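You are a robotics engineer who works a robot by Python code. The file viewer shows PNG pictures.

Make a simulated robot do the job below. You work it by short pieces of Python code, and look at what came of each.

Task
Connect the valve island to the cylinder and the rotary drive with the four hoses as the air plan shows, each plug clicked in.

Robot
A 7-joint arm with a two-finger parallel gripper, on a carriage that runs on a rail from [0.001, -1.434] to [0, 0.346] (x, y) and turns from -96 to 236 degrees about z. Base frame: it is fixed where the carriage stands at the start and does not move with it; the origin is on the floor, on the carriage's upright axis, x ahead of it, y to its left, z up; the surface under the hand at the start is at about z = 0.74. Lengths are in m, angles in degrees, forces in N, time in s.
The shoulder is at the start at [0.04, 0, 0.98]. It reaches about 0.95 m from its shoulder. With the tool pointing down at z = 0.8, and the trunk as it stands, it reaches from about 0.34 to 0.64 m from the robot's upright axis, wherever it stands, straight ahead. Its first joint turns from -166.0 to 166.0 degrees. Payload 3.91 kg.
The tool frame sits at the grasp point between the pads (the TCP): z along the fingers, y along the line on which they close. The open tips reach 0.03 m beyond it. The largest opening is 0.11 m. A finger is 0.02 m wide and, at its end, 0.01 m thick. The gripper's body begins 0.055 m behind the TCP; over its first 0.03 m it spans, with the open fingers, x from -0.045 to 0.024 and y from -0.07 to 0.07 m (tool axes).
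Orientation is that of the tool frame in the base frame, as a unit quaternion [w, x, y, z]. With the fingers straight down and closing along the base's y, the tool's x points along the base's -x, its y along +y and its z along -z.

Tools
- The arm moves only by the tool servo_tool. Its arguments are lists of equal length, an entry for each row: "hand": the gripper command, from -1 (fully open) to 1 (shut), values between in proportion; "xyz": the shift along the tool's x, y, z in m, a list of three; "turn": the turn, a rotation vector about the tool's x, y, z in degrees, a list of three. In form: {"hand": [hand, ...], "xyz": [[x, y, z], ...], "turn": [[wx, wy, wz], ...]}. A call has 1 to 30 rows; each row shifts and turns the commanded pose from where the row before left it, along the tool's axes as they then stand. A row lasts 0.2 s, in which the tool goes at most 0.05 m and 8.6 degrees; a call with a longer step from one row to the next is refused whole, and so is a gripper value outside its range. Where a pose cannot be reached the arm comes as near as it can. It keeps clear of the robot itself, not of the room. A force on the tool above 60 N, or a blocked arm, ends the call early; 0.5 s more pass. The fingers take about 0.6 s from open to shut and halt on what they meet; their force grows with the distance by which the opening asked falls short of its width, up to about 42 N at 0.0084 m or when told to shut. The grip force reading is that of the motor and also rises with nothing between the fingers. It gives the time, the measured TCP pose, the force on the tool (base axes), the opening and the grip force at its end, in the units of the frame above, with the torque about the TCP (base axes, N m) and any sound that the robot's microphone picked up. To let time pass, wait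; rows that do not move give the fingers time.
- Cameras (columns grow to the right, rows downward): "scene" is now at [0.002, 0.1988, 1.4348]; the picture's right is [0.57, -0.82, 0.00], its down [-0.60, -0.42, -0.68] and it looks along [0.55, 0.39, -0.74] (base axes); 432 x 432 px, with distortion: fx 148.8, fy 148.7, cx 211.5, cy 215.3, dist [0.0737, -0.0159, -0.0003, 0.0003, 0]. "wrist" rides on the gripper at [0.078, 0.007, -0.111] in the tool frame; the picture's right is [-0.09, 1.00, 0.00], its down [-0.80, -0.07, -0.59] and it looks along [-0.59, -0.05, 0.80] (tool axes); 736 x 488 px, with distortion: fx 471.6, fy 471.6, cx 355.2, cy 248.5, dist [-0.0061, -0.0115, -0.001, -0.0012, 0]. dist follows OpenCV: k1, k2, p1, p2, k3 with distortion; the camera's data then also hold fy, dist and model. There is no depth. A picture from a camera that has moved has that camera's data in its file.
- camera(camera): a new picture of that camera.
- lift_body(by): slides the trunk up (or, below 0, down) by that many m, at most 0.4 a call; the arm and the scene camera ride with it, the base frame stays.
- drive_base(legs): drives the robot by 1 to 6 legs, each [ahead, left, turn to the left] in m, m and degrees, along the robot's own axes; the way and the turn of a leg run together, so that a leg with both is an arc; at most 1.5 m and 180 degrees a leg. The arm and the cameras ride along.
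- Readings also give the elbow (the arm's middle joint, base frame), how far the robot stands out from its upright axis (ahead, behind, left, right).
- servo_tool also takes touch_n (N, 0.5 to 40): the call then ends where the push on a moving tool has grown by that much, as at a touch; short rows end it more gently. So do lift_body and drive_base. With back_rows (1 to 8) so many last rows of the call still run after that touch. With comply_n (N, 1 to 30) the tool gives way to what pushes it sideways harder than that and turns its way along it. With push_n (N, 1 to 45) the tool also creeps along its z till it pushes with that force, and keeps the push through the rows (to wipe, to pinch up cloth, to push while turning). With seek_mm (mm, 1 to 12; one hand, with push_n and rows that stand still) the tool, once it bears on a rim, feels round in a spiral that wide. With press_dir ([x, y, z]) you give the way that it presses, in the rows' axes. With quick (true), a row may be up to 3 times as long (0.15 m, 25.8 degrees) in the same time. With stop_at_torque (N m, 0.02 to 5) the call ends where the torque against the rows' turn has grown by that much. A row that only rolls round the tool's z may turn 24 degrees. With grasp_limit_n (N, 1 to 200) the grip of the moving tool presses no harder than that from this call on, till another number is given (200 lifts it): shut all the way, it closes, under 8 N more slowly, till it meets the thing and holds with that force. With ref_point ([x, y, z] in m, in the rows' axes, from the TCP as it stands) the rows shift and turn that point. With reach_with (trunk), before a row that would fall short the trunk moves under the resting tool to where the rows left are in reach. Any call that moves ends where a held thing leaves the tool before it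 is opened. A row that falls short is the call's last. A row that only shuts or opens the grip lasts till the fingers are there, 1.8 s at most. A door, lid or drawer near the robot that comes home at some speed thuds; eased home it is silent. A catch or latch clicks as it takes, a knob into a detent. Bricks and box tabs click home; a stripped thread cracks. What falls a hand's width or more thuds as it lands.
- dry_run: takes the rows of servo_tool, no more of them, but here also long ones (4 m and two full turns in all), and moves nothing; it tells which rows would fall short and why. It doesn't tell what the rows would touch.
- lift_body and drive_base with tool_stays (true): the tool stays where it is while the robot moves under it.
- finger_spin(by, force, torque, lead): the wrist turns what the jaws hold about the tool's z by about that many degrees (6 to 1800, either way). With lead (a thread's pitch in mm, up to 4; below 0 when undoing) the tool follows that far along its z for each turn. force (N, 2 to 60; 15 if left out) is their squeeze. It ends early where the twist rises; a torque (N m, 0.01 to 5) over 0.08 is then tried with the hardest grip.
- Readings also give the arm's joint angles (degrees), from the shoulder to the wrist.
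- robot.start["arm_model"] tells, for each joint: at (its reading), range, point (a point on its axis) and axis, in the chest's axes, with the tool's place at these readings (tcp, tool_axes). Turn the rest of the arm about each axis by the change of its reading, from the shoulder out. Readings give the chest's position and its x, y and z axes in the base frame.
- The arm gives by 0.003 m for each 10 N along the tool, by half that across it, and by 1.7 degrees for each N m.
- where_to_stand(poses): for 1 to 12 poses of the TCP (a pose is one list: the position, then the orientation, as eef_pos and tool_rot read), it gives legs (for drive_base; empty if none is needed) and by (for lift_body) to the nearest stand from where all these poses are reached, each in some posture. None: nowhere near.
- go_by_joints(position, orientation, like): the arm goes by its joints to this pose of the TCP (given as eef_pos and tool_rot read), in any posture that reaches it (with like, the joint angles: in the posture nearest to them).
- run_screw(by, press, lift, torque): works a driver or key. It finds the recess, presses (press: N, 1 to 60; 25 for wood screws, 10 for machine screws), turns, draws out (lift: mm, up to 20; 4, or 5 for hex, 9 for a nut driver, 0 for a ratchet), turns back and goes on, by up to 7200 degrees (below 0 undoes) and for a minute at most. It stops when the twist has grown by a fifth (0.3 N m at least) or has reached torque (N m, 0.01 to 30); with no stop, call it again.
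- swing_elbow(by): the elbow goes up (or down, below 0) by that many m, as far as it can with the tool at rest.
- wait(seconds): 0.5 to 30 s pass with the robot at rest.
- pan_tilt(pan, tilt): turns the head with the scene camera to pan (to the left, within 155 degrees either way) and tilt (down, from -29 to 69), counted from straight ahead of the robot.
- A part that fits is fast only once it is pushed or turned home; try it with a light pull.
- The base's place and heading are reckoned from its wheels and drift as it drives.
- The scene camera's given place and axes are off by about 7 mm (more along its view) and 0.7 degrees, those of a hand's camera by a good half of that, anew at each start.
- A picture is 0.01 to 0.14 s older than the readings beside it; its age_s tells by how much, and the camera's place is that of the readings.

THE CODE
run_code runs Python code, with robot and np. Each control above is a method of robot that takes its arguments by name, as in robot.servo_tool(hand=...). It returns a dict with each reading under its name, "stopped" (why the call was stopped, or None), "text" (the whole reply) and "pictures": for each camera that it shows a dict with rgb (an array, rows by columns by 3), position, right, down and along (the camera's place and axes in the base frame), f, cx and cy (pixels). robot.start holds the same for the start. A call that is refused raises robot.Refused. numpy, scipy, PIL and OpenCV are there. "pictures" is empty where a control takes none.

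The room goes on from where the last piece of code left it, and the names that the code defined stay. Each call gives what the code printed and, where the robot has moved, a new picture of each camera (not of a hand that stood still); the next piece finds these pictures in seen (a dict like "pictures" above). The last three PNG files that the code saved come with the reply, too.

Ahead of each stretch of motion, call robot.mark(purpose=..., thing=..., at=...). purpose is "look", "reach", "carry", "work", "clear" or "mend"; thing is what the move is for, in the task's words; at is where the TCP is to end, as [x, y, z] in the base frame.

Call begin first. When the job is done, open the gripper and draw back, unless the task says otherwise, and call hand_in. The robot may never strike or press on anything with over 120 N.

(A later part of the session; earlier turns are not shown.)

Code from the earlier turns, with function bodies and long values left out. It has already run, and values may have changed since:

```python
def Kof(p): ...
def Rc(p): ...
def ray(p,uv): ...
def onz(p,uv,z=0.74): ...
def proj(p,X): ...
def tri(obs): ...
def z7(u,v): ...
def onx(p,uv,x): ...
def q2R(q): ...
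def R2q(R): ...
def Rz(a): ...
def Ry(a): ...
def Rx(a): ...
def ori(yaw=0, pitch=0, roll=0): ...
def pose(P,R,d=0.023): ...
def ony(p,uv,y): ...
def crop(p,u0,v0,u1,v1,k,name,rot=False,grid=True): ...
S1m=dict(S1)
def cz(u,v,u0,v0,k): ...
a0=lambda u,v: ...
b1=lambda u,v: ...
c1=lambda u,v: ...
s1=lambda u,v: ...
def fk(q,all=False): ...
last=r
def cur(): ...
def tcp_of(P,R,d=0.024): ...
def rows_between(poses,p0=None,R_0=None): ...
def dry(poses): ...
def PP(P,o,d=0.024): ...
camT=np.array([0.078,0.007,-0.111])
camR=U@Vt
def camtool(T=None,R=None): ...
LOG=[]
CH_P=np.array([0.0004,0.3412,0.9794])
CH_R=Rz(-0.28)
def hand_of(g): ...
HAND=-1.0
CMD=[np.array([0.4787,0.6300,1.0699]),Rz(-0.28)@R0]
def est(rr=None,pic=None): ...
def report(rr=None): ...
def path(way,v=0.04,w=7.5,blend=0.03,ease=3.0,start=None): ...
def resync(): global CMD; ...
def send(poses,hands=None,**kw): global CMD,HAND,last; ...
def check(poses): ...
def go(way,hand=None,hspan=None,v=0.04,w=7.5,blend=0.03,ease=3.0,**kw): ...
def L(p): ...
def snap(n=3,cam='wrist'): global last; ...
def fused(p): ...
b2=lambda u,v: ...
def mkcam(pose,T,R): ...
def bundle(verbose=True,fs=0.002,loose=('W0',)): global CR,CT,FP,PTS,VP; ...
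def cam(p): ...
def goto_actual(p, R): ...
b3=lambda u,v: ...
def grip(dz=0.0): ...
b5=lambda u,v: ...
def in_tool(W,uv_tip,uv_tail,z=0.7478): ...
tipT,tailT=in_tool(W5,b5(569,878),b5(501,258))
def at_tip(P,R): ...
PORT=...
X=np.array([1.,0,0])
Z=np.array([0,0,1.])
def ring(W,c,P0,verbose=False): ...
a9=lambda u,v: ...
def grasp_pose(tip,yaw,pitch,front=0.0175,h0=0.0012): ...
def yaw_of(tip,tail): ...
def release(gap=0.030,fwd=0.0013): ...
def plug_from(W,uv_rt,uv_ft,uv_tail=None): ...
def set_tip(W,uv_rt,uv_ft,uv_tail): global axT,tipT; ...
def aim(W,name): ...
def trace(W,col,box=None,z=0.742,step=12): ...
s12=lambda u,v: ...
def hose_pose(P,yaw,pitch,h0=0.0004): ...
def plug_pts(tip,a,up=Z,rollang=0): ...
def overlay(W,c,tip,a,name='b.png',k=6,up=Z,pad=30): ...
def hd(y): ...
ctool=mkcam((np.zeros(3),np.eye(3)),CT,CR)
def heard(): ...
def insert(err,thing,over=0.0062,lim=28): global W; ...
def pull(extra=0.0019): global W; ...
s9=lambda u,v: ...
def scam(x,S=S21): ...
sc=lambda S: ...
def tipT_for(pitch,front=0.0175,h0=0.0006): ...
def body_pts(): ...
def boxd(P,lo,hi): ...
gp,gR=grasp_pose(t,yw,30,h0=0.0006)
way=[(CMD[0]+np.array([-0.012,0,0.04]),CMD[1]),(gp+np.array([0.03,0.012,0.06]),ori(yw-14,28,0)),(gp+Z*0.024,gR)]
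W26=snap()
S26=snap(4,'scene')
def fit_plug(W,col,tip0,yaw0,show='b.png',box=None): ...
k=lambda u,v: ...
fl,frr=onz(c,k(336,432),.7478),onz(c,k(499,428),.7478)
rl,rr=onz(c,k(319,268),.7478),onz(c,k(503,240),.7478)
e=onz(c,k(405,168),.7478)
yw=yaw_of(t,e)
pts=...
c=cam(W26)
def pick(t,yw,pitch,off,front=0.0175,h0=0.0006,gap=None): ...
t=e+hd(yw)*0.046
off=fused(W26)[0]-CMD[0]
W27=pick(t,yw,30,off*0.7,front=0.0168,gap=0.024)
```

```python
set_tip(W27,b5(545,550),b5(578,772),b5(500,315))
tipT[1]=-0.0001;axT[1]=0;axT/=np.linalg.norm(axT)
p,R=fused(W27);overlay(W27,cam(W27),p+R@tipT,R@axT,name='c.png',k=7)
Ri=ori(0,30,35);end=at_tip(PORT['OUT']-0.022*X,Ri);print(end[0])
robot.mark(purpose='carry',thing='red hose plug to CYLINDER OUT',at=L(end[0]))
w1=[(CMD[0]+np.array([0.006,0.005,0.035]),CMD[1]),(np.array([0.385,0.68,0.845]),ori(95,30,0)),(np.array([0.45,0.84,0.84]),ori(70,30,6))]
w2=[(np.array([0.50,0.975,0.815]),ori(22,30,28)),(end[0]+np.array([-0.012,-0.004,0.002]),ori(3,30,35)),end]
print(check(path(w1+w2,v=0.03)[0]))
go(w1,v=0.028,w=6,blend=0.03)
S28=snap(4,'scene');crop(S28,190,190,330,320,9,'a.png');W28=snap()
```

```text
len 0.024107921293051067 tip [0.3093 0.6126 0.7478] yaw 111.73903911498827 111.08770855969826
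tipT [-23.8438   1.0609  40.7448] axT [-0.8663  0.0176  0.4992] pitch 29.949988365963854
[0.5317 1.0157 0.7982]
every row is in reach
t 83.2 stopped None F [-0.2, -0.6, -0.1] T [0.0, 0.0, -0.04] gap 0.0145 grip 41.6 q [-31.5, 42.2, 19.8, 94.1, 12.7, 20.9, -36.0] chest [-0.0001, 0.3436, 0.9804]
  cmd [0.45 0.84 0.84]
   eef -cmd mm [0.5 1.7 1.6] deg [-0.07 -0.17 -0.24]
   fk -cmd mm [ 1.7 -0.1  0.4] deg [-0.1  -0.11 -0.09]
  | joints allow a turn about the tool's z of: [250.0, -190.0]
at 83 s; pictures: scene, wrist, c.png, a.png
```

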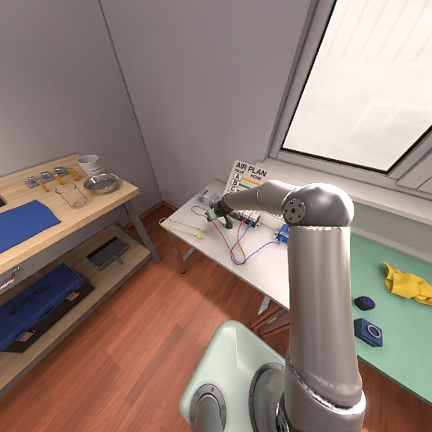

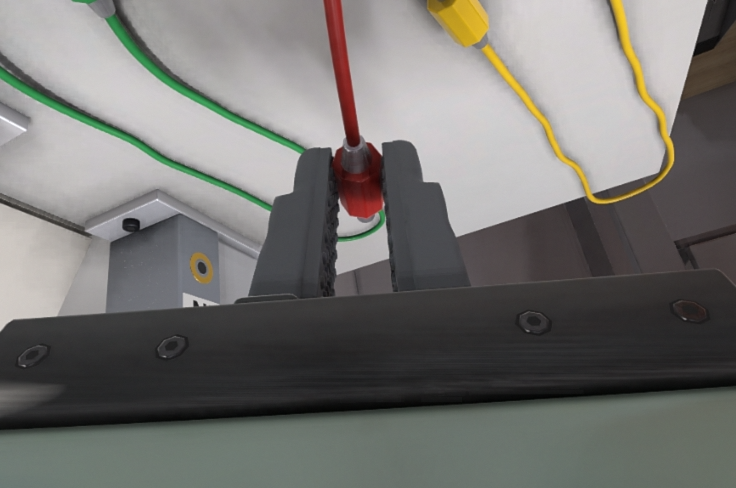

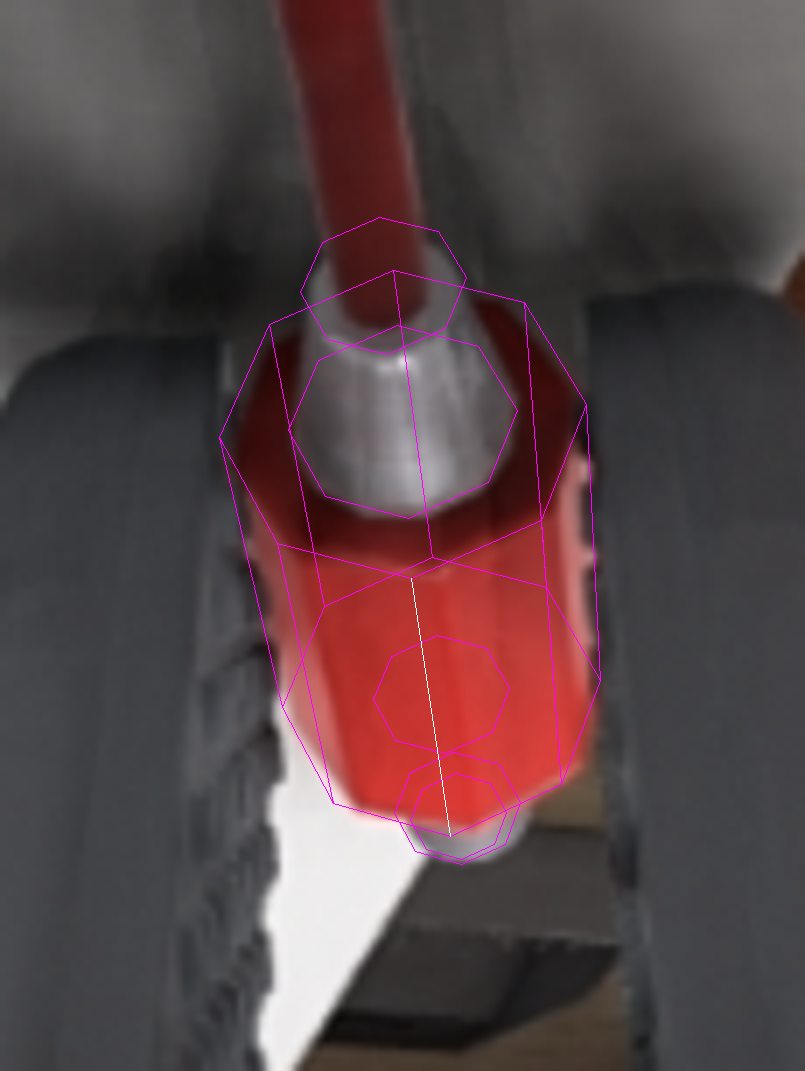

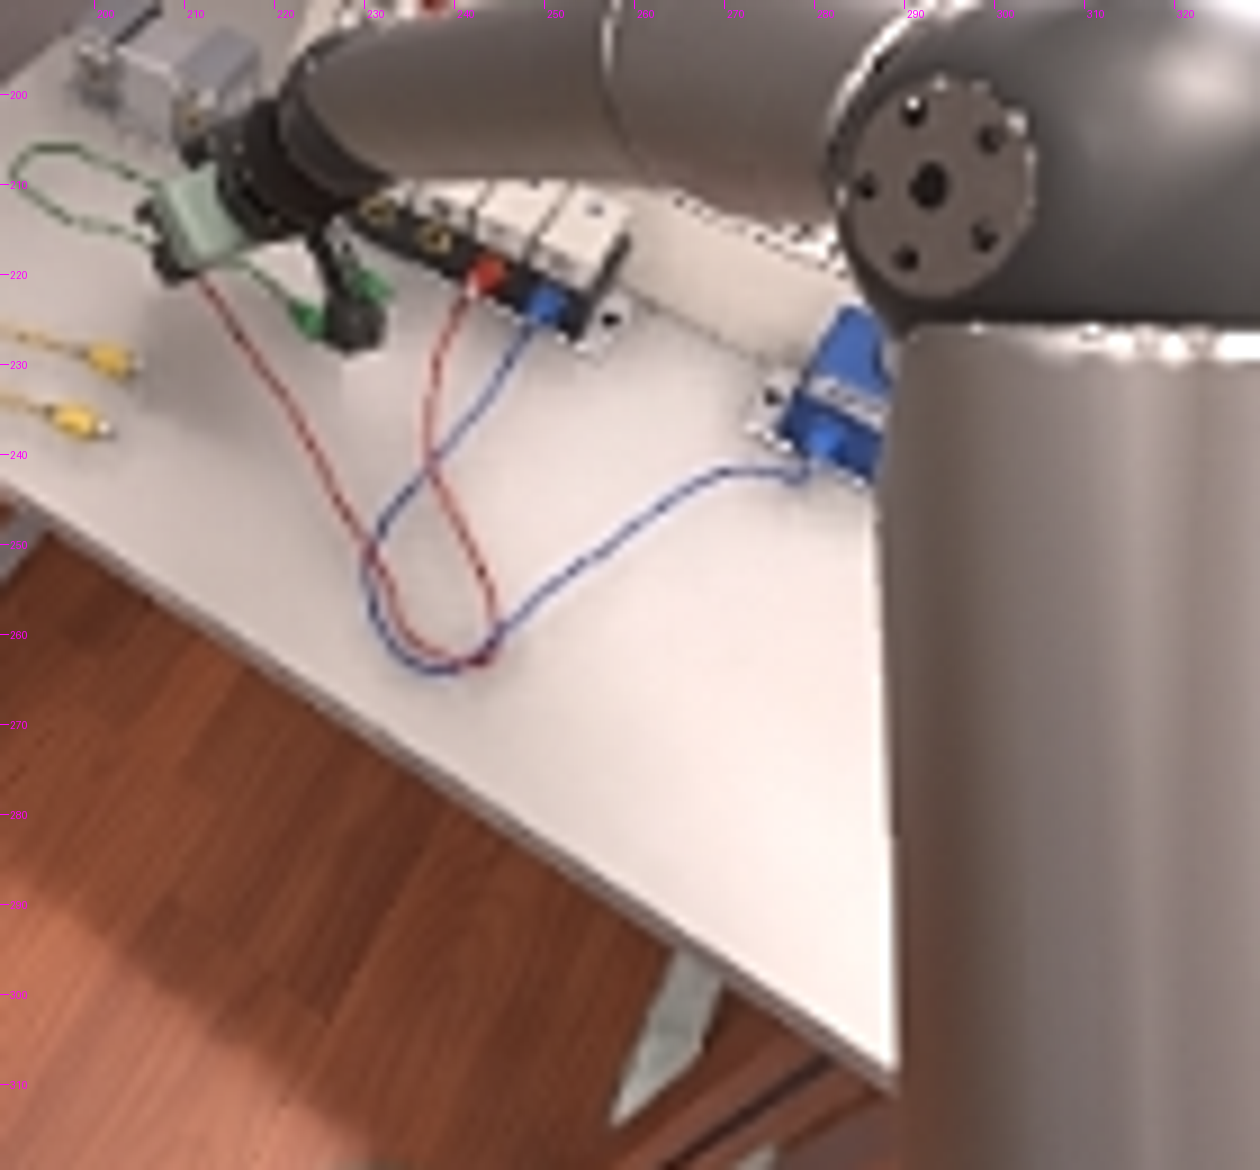

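```python
tipT[1]=0.0002
go(w2,v=0.02,w=5.5,blend=0.025)
W29=snap();crop(W29,200,60,600,310,4,'b.png')
S29=snap(4,'scene');crop(S29,170,170,310,300,9,'a.png')
P,err=aim(W29,'OUT')
```

```text
t 87.0 stopped None F [-0.2, -0.3, 0.9] T [0.0, 0.01, 0.01] gap 0.0145 grip 41.7 q [-68.7, 69.7, -29.6, 54.3, 38.6, 17.9, 45.5] chest [-0.0001, 0.3435, 0.9804]
  cmd [0.5317 1.0157 0.7982]
   eef -cmd mm [ 1.2  1.  -1. ] deg [ 0.12 -0.06 -0.25]
   fk -cmd mm [ 1.4 -1.   0.1] deg [ 0.08 -0.03 -0.16]
  | joints allow a turn about the tool's z of: [140.0, -280.0]
ring [0.595  1.0299 0.7789] r [5.9829 9.908 ] n 93 med 0.07
tip [0.5741 1.0289 0.779 ] axis [ 1.     -0.0047  0.0018] err mm [20.9142  0.9996 -0.1047]
at 87 s; pictures: scene, wrist, b.png, a.png
```

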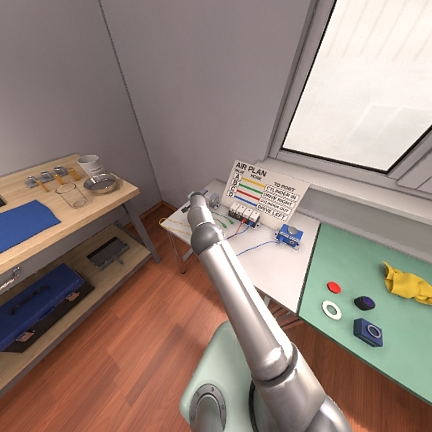

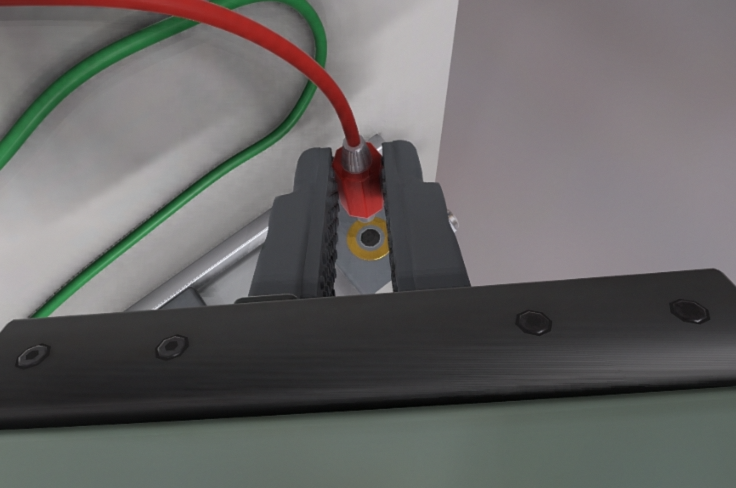

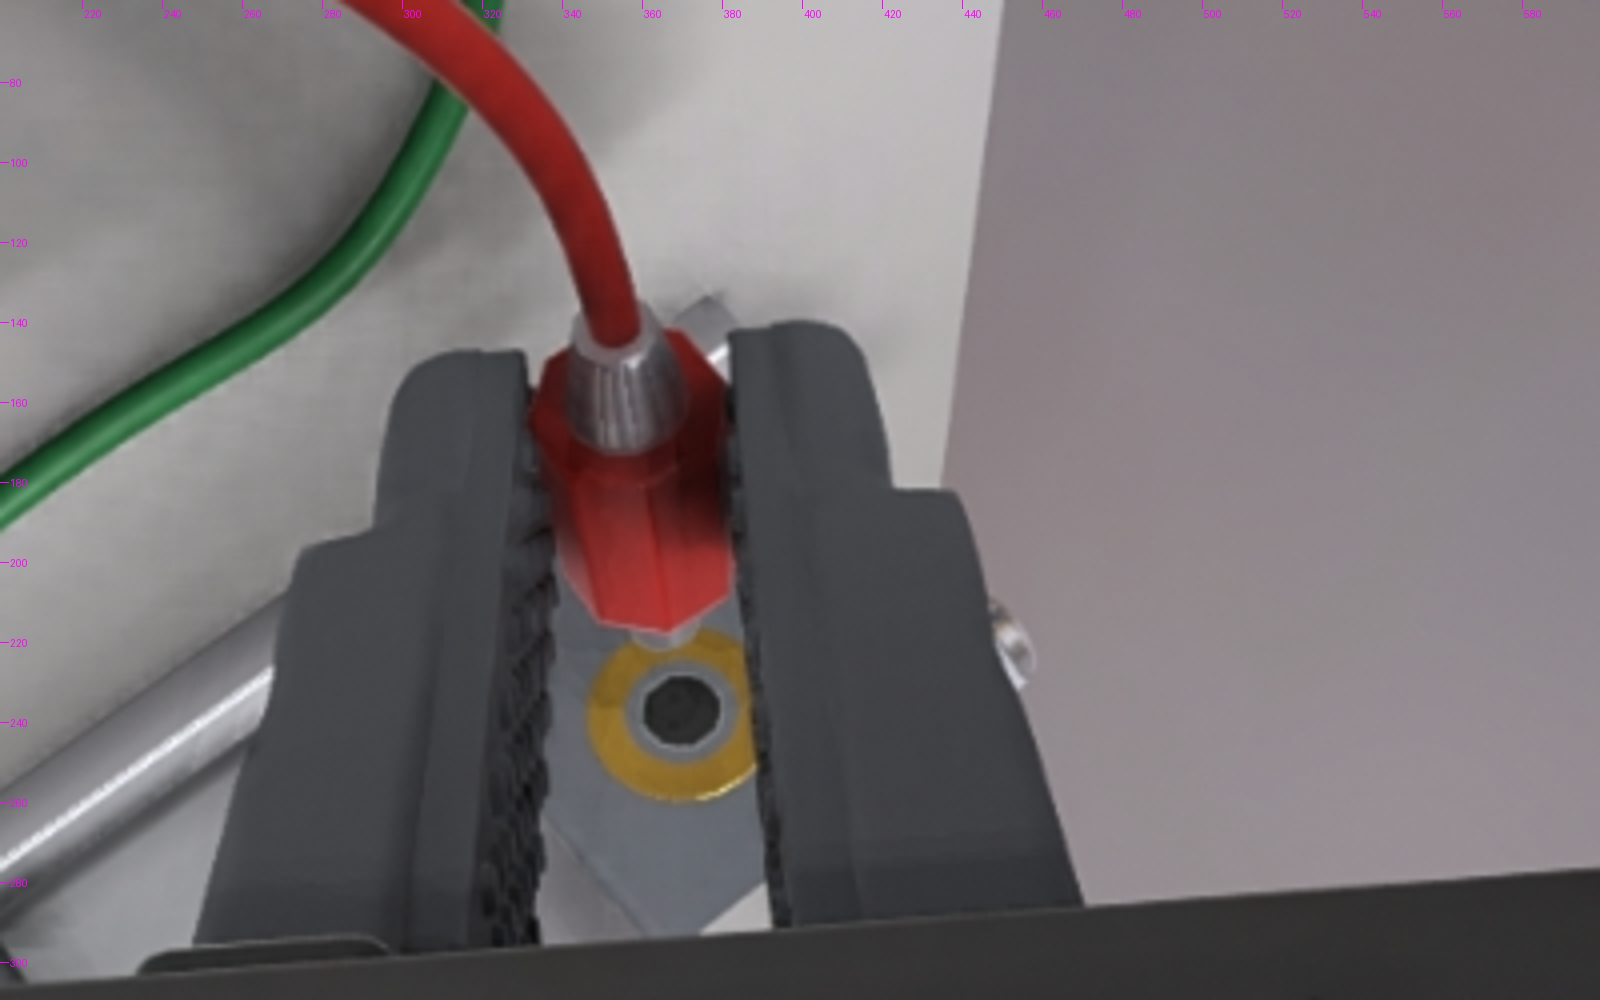

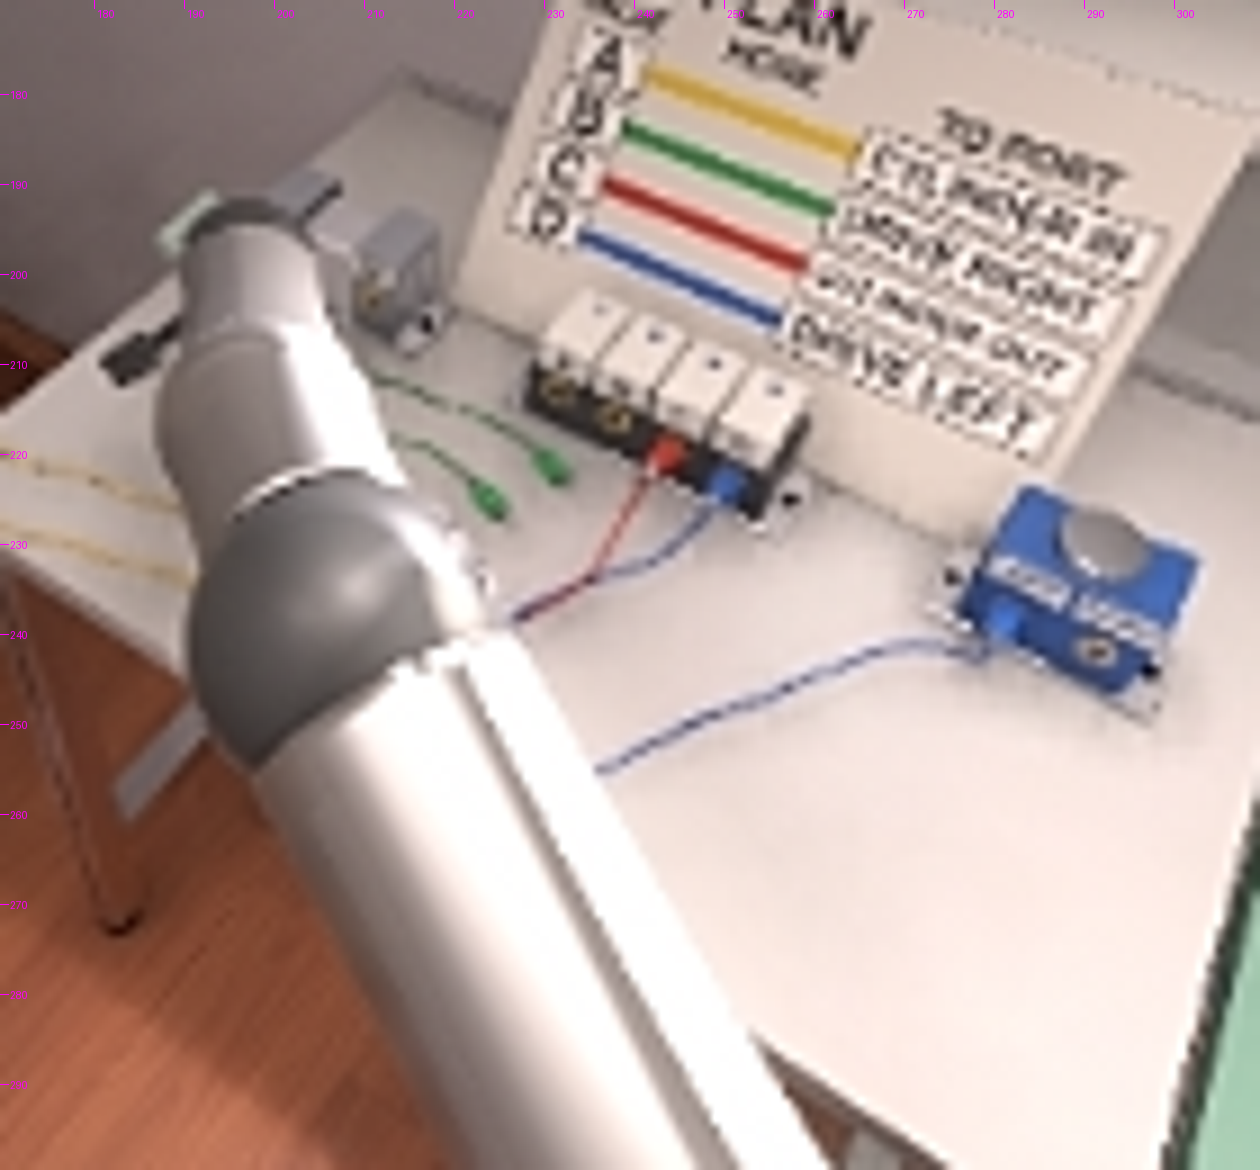

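```python
print(check([(CMD[0]+X*0.042,CMD[1])]))
h=insert(err,'red hose plug into CYLINDER OUT',over=0.0068)
if h: pull(0.003)
```

```text
every row is in reach
t 90.7 stopped None F [-15.6, -8.0, 1.2] T [-0.11, 0.23, -0.06] gap 0.0145 grip 42.4 q [-64.3, 74.5, -30.8, 43.3, 37.8, 24.1, 47.4] chest [-0.0003, 0.3419, 0.98]
  cmd [0.5732 1.0167 0.7981]
   eef -cmd mm [-6.6  0.2  1.3] deg [-0.24  0.62 -0.02]
   fk -cmd mm [-5.9 -0.5 -0.2] deg [-0.24  0.72 -0.06]
  | joints allow a turn about the tool's z of: [130.0, -260.0]
  | heard: snap
tip [0.6075 1.0299 0.7792]
t 91.9 stopped None F [3.8, 1.5, -1.0] T [0.01, 0.02, -0.01] gap 0.0145 grip 42.5 q [-64.8, 73.9, -30.7, 44.9, 37.7, 22.4, 47.1] chest [-0.0008, 0.3434, 0.9798]
  cmd [0.5637 1.0167 0.7981]
   eef -cmd mm [2.6 0.2 0.8] deg [ 0.01 -0.22 -0.22]
   fk -cmd mm [ 2.9 -1.3  0.7] deg [ 0.07 -0.17 -0.22]
  | mean force: [3.33, 0.03, -0.1]
  | joints allow a turn about the tool's z of: [140.0, -270.0]
tip after pull [0.6072 1.0296 0.7801]
at 92 s; pictures: scene, wrist, b.png, c.png
```

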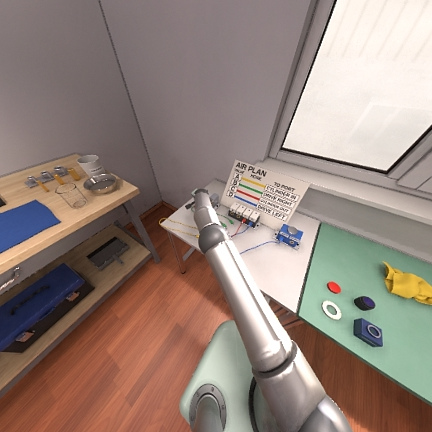

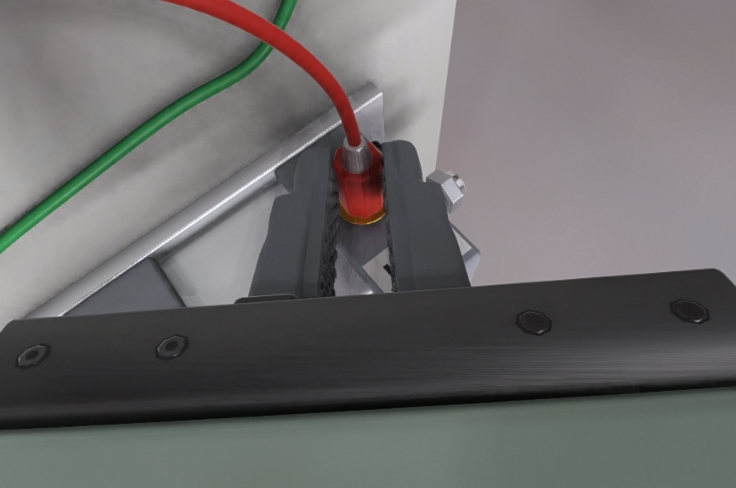

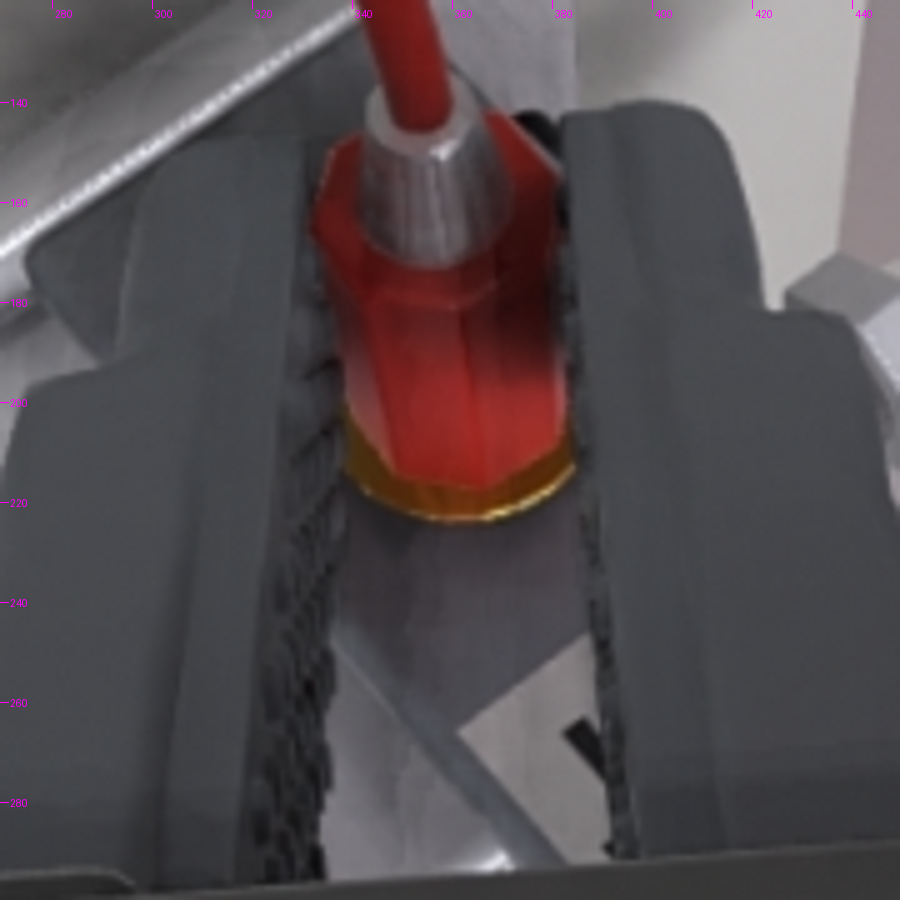

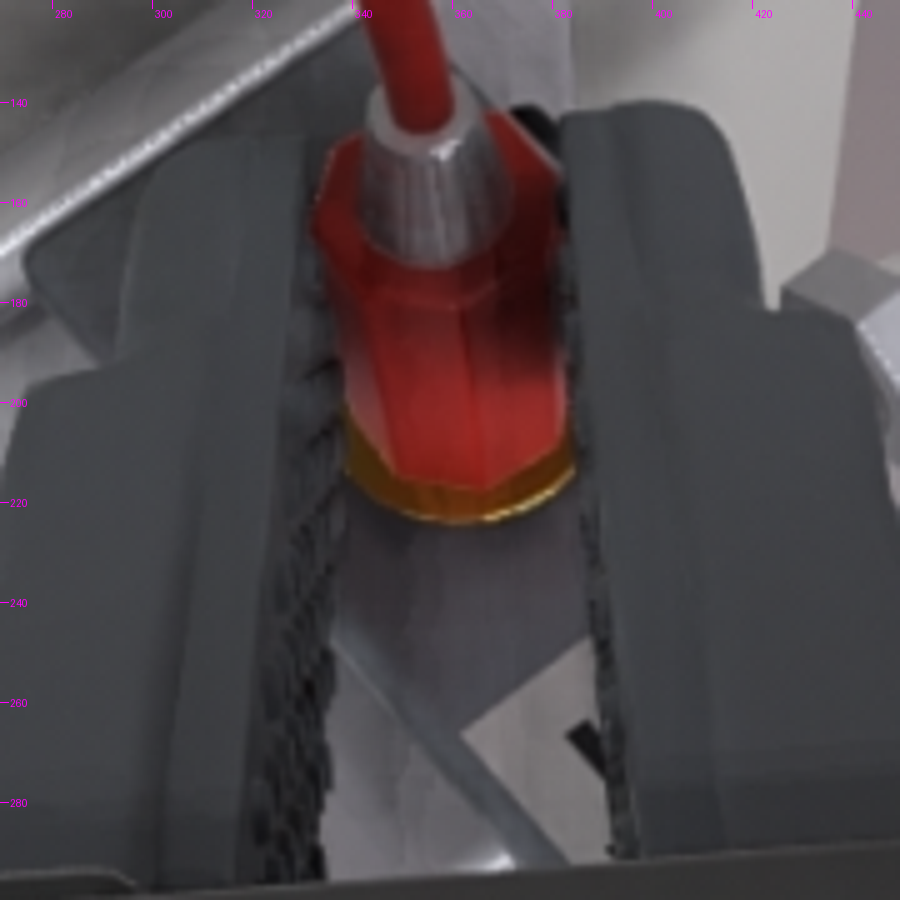

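```python
c=mkcam(VP['W1'],CT,CR)
t=onz(c,b1(1358,94),.7478);e=onz(c,c1(441,192),.7478);yw=yaw_of(t,e);print(t,e,yw)
gp,gR=grasp_pose(t,yw,12,h0=0.0006)
zt=CMD[1][:,2]
way=[(CMD[0]-zt*0.045+np.array([0,0,0.008]),CMD[1]),(np.array([0.50,0.89,0.86]),ori(-50,20,14)),(gp+np.array([0,0.008,0.065]),ori(yw+8,12,0)),(gp+Z*0.028,gR)]
ck=check(path(way,v=0.035,blend=0.025)[0]);print(ck)
if 'every' in ck:
    robot.mark(purpose='clear',thing='red hose plug in CYLINDER OUT',at=L(way[0][0]))
    release(0.030,fwd=0.0022)
    robot.mark(purpose='reach',thing='green hose plug',at=L(gp))
    go(way,v=0.035,blend=0.025)
    W30=snap();crop(W30,250,20,490,280,4,'a.png');overlay(W30,cam(W30),t,hd(yw),k=6)
    S30=snap(4,'scene');crop(S30,150,170,310,300,8,'c.png')
```

```text
[0.5026 0.7647 0.7478] [0.5186 0.8077 0.7478] -110.37122673460587
every row is in reach
released gap 0.0307 [0.1, -0.4, -0.1] []
t 97.3 stopped None F [0.0, -0.7, 0.1] T [-0.01, 0.0, 0.02] gap 0.0307 grip 0.0 q [-66.7, 73.0, -56.2, 52.9, 46.4, 83.9, 135.3] chest [0.0007, 0.3427, 0.9778]
  cmd [0.5143 0.7962 0.8   ]
   eef -cmd mm [1.  1.9 1.3] deg [ 0.02 -0.11 -0.1 ]
   fk -cmd mm [ 1.5 -0.4  1.5] deg [ 0.04 -0.16 -0.11]
  | joints allow a turn about the tool's z of: [40.0, -330.0]
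at 97 s; pictures: scene, wrist, a.png, b.png, c.png
```

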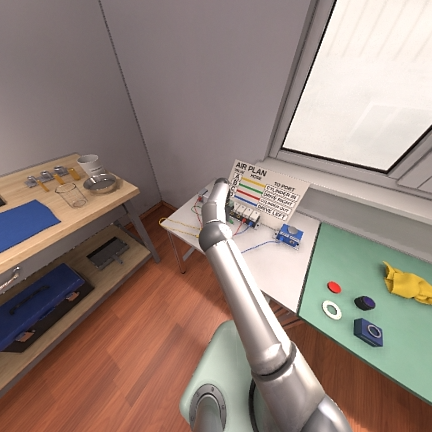

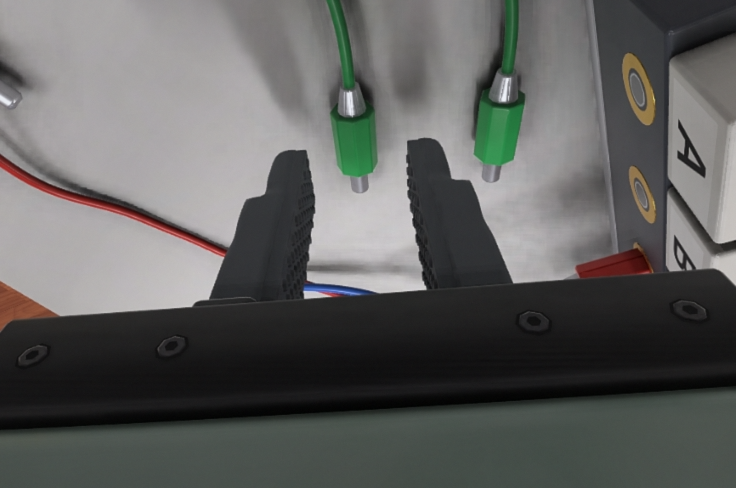

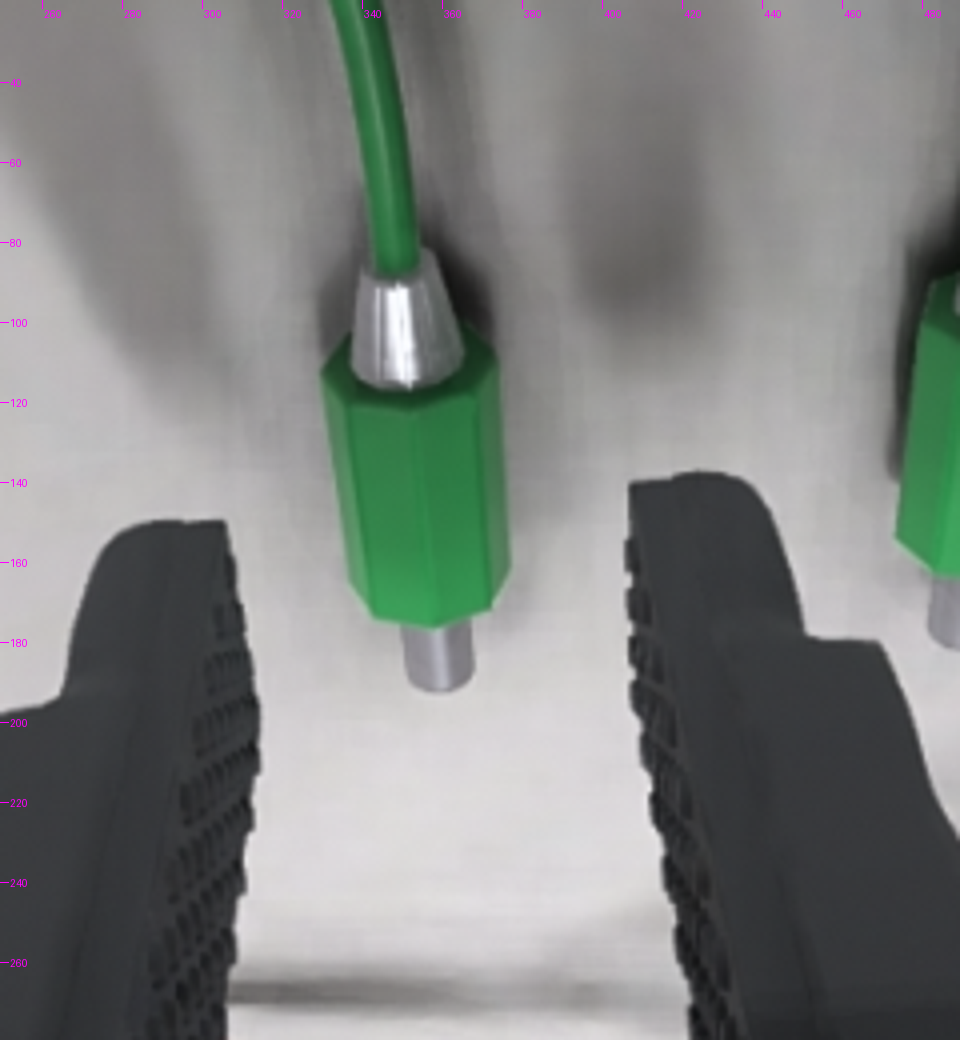

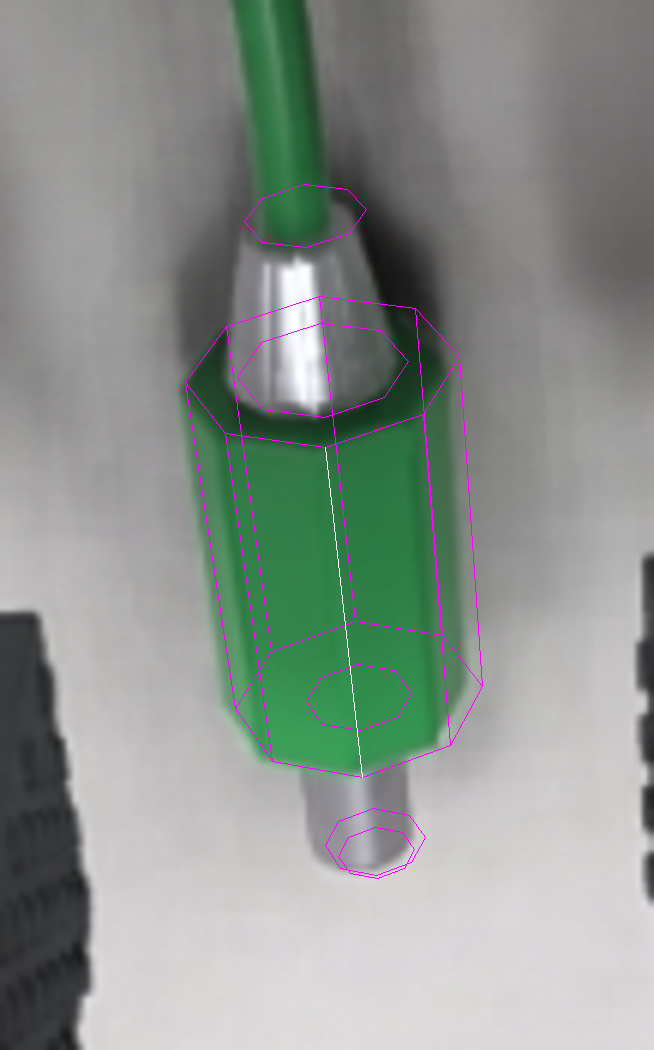

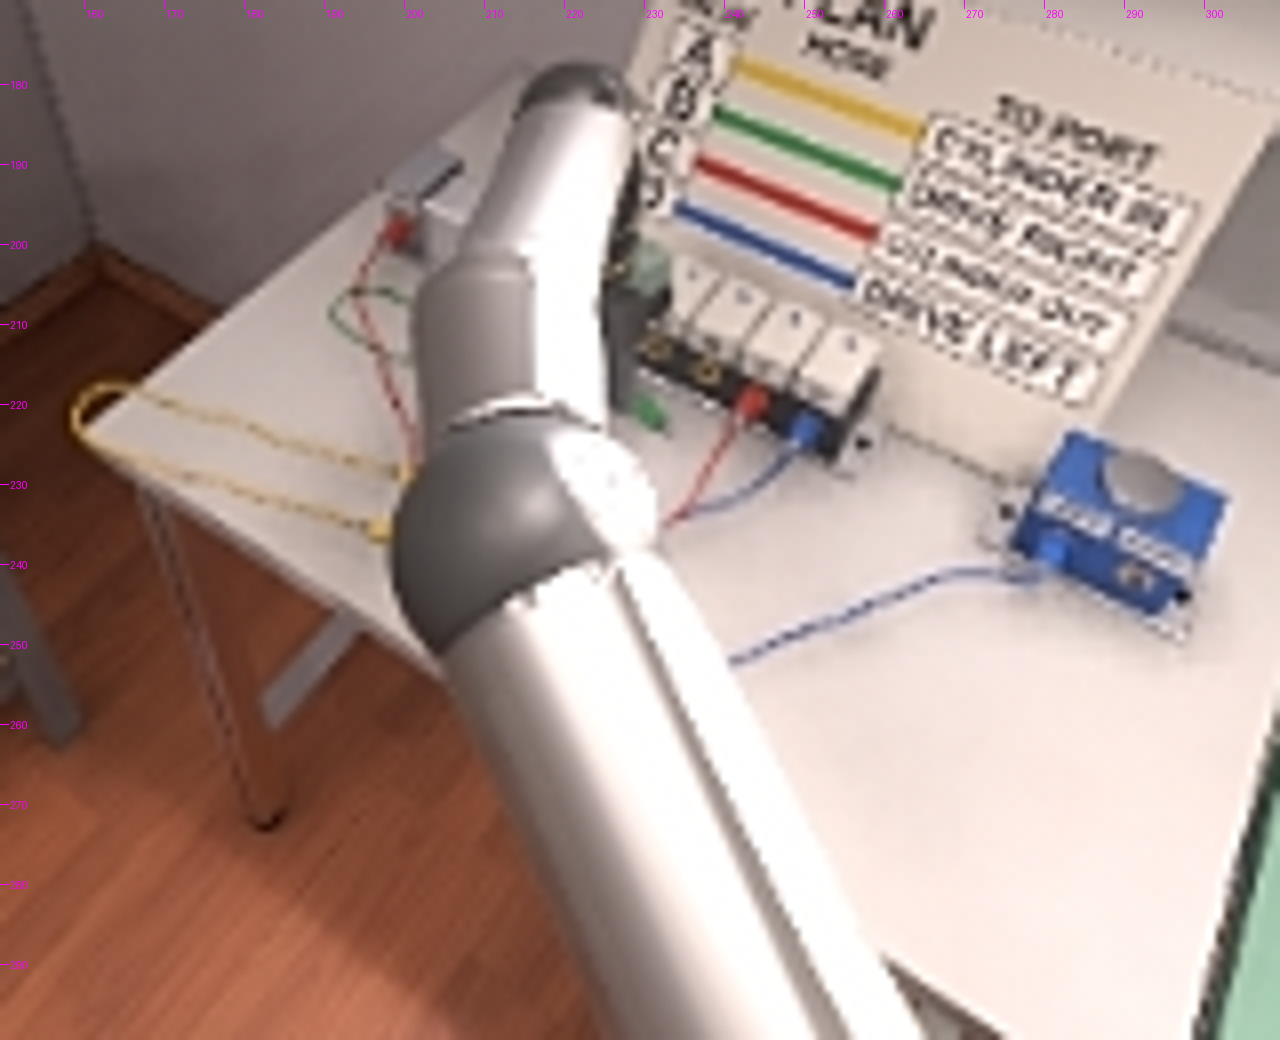

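```python
print(last['trunk travel left (down, up)'],last['elbow'],[ (round(l[1]['chest position'][2],4),l[1]['trunk travel left (down, up)'][0]) for l in LOG[-8:]])
for kk,(p,R) in est(last,W30).items(): print(kk,np.round((p-CMD[0])*1e3,1))
def est(rr=None,pic=None):
    rr=rr or last
    e=np.array(rr['eef_pos']);Re=q2R(rr['tool_rot'])
    ch=CH_P.copy();ch[1]=0.3428;ch[0]=0.0;ch[2]=rr['chest position'][2]
    pf,Rf=fk(rr['joint angles']);pf=CH_R@pf+ch;Rf=CH_R@Rf
    out={'eef':(e,Re),'fk':(pf,Rf)}
    pic=pic or rr.get('pictures',{}).get('wrist')
    if pic is not None:
        U,_,Vt=np.linalg.svd(Rc(pic));Rw=U@Vt@camR.T;out['cam']=(pic['position']-Rw@camT,Rw)
    return out
c=cam(W30);print('A',ring(W30,c,PORT['A'],True)[0]-PORT['A'])
k=lambda u,v: cz(u,v,250,20,4)
t,yw=plug_from(W30,k(411,410),k(434,628),k(395,260))
off=fused(W30)[0]-CMD[0];print(off)
W31=pick(t,yw,12,off*0.7,h0=0.0008)
```

```text
[-0.425, 0.165] [0.2154, 0.6703, 1.0693] [(0.9804, -0.425), (0.9804, -0.425), (0.9804, -0.425), (0.9804, -0.425), (0.98, -0.425), (0.9798, -0.425), (0.9798, -0.425), (0.9778, -0.425)]
eef [1.  1.9 1.3]
fk [ 1.5 -0.4  1.5]
cam [0.3 1.9 1.3]
ring [0.595  0.7888 0.778 ] r [ 5.9791 10.1414] n 96 med 0.07
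A [ 0.      0.0004 -0.0008]
len 0.023686270419626444 tip [0.5019 0.7659 0.7478] yaw -110.66373183997874 -110.87396775486768
[0.0008 0.0017 0.0008]
t 99.3 stopped None F [0.9, 1.2, 0.3] T [0.02, -0.03, 0.02] gap 0.0143 grip 42.6 q [-66.7, 74.9, -55.0, 53.5, 46.9, 81.5, 135.8] chest [0.0007, 0.3428, 0.9777]
  cmd [0.5132 0.7961 0.7716]
   eef -cmd mm [-0.4  0.2  0.2] deg [ 0.01 -0.13 -0.06]
   fk -cmd mm [ 0.3  1.1 -0.5] deg [-0.06 -0.14 -0.23]
  | mean force: [-0.15, -0.1, 0.12]
  | joints allow a turn about the tool's z of: [40.0, -340.0]
low corner 0.7404793069180955 tipT pred [-27.4528   0.8044  30.4842]
at 99 s; pictures: scene, wrist, b.png
```

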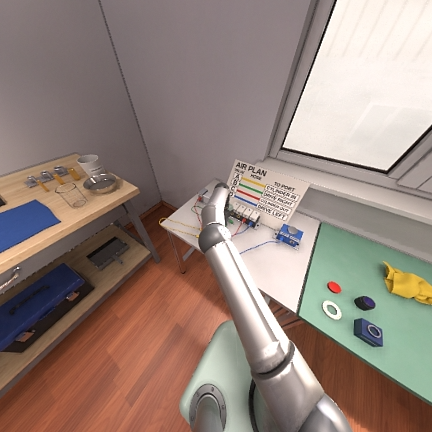

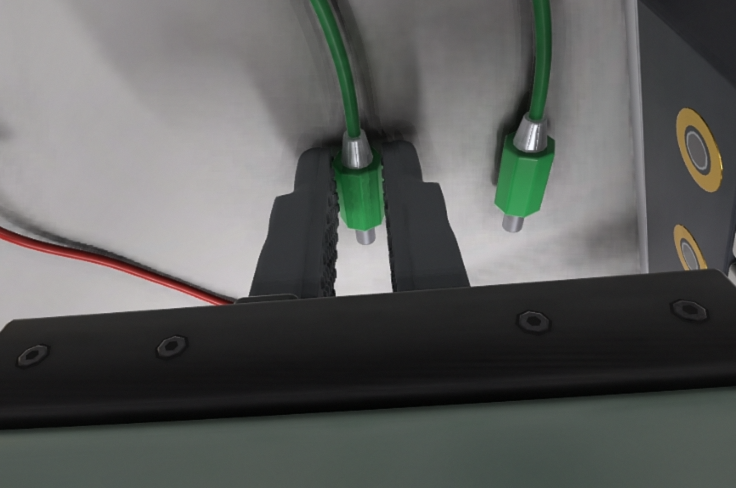

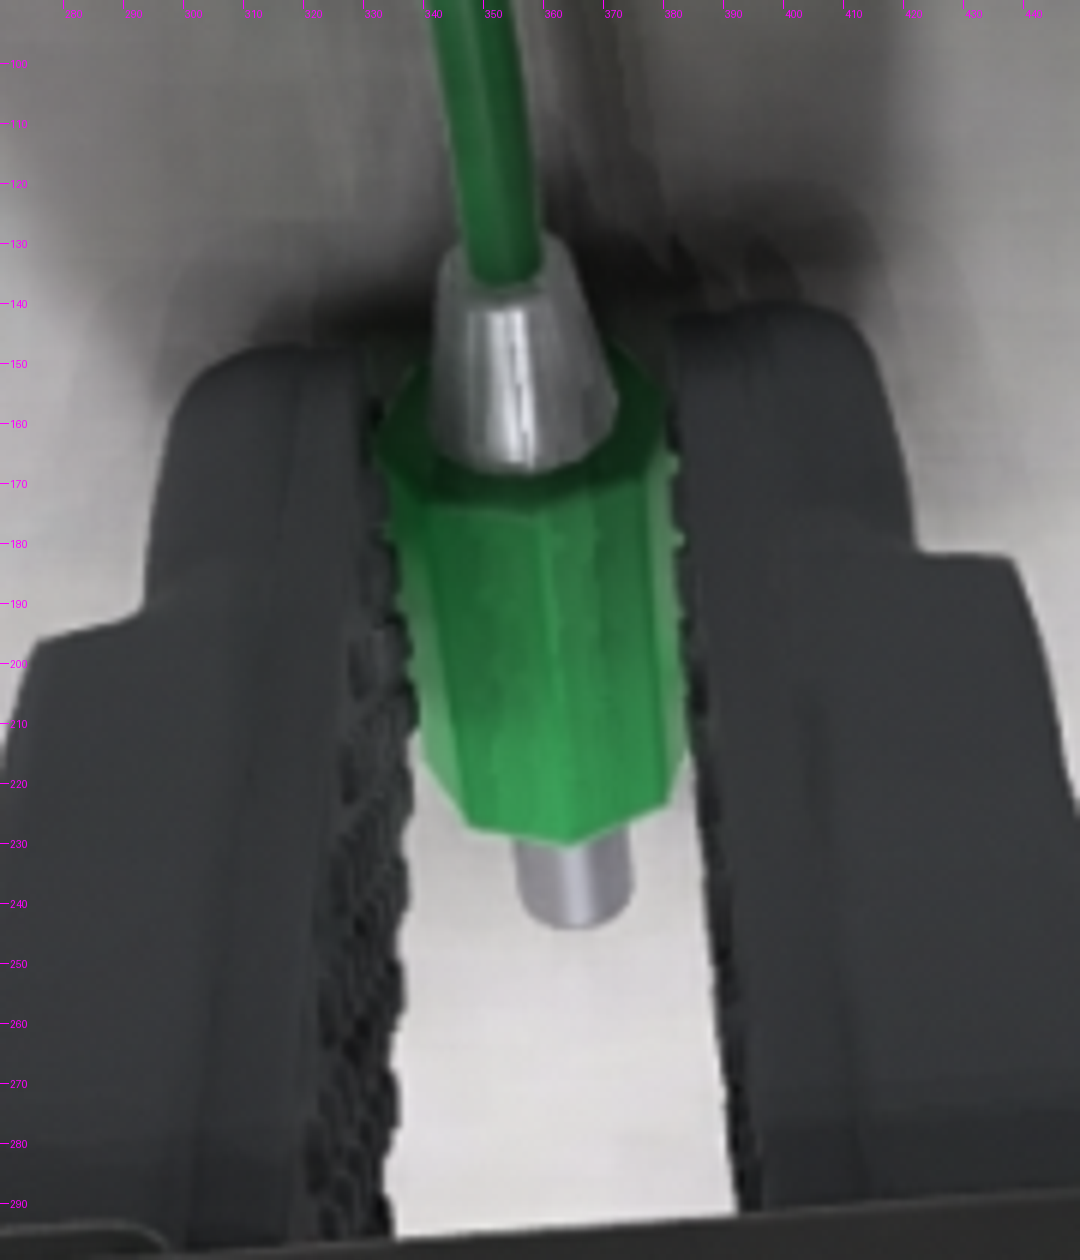

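```python
def set_tip2(W,uv_rt,uv_ft,uv_tail,u_nose):
    global tipT,axT
    set_tip(W,uv_rt,uv_ft,uv_tail)
    for _ in range(3): tipT[1]+=(u_nose-proj(ctool,tipT)[0,0])*0.00035
    axT[1]=0;axT/=np.linalg.norm(axT);print('tipT',tipT*1e3)
set_tip2(W31,b5(542,516),b5(570,848),b5(502,260),b5(576,900)[0])
OFF=np.array([0.0003,0,0])
Ri=ori(0,12,0);end=at_tip(PORT['R']-0.02*X,Ri)
robot.mark(purpose='carry',thing='green hose plug to DRIVE RIGHT',at=L(end[0]))
go([(CMD[0]+np.array([-0.008,-0.012,0.04]),CMD[1]),(np.array([0.455,0.69,0.828]),ori(-102,12,0)),(np.array([0.44,0.55,0.825]),ori(-75,12,0)),(np.array([0.485,0.452,0.81]),ori(-22,12,0)),(end[0]+np.array([-0.015,0,0.001]),ori(-2,12,0)),end],v=0.03,w=6.5,blend=0.03)
W32=snap();P,err=aim(W32,'R');crop(W32,200,100,600,310,4,'b.png')
S32=snap(4,'scene');crop(S32,150,170,310,300,8,'a.png')
```

```text
len 0.02365382875550368 tip [0.501  0.7655 0.7478] yaw -111.36590348233187 -112.03213452700591
tipT [-28.1398   0.0926  30.6291] axT [-0.9781 -0.0086  0.2081] pitch 12.00874056635204
tipT [-28.1398  -0.0528  30.6291]
t 104.8 stopped None F [0.5, 0.5, -0.5] T [0.03, 0.0, -0.01] gap 0.0143 grip 41.8 q [-32.3, 34.7, -24.2, 113.6, 26.7, 24.4, -10.1] chest [-0.0006, 0.3426, 0.9806]
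  cmd [0.5408 0.4416 0.8027]
   eef -cmd mm [-2.5  1.5 -0. ] deg [ 0.04 -0.17 -0.34]
   fk -cmd mm [-0.7  1.6  1. ] deg [-0.02 -0.12 -0.23]
  | joints allow a turn about the tool's z of: [210.0, -240.0]
ring [0.595  0.4427 0.7784] r [6.0786 9.933 ] n 96 med 0.05
tip [0.5732 0.4428 0.7791] axis [ 1.     -0.0051  0.0025] err mm [21.7708 -0.1233 -0.6831]
at 105 s; pictures: scene, wrist, b.png, a.png
```

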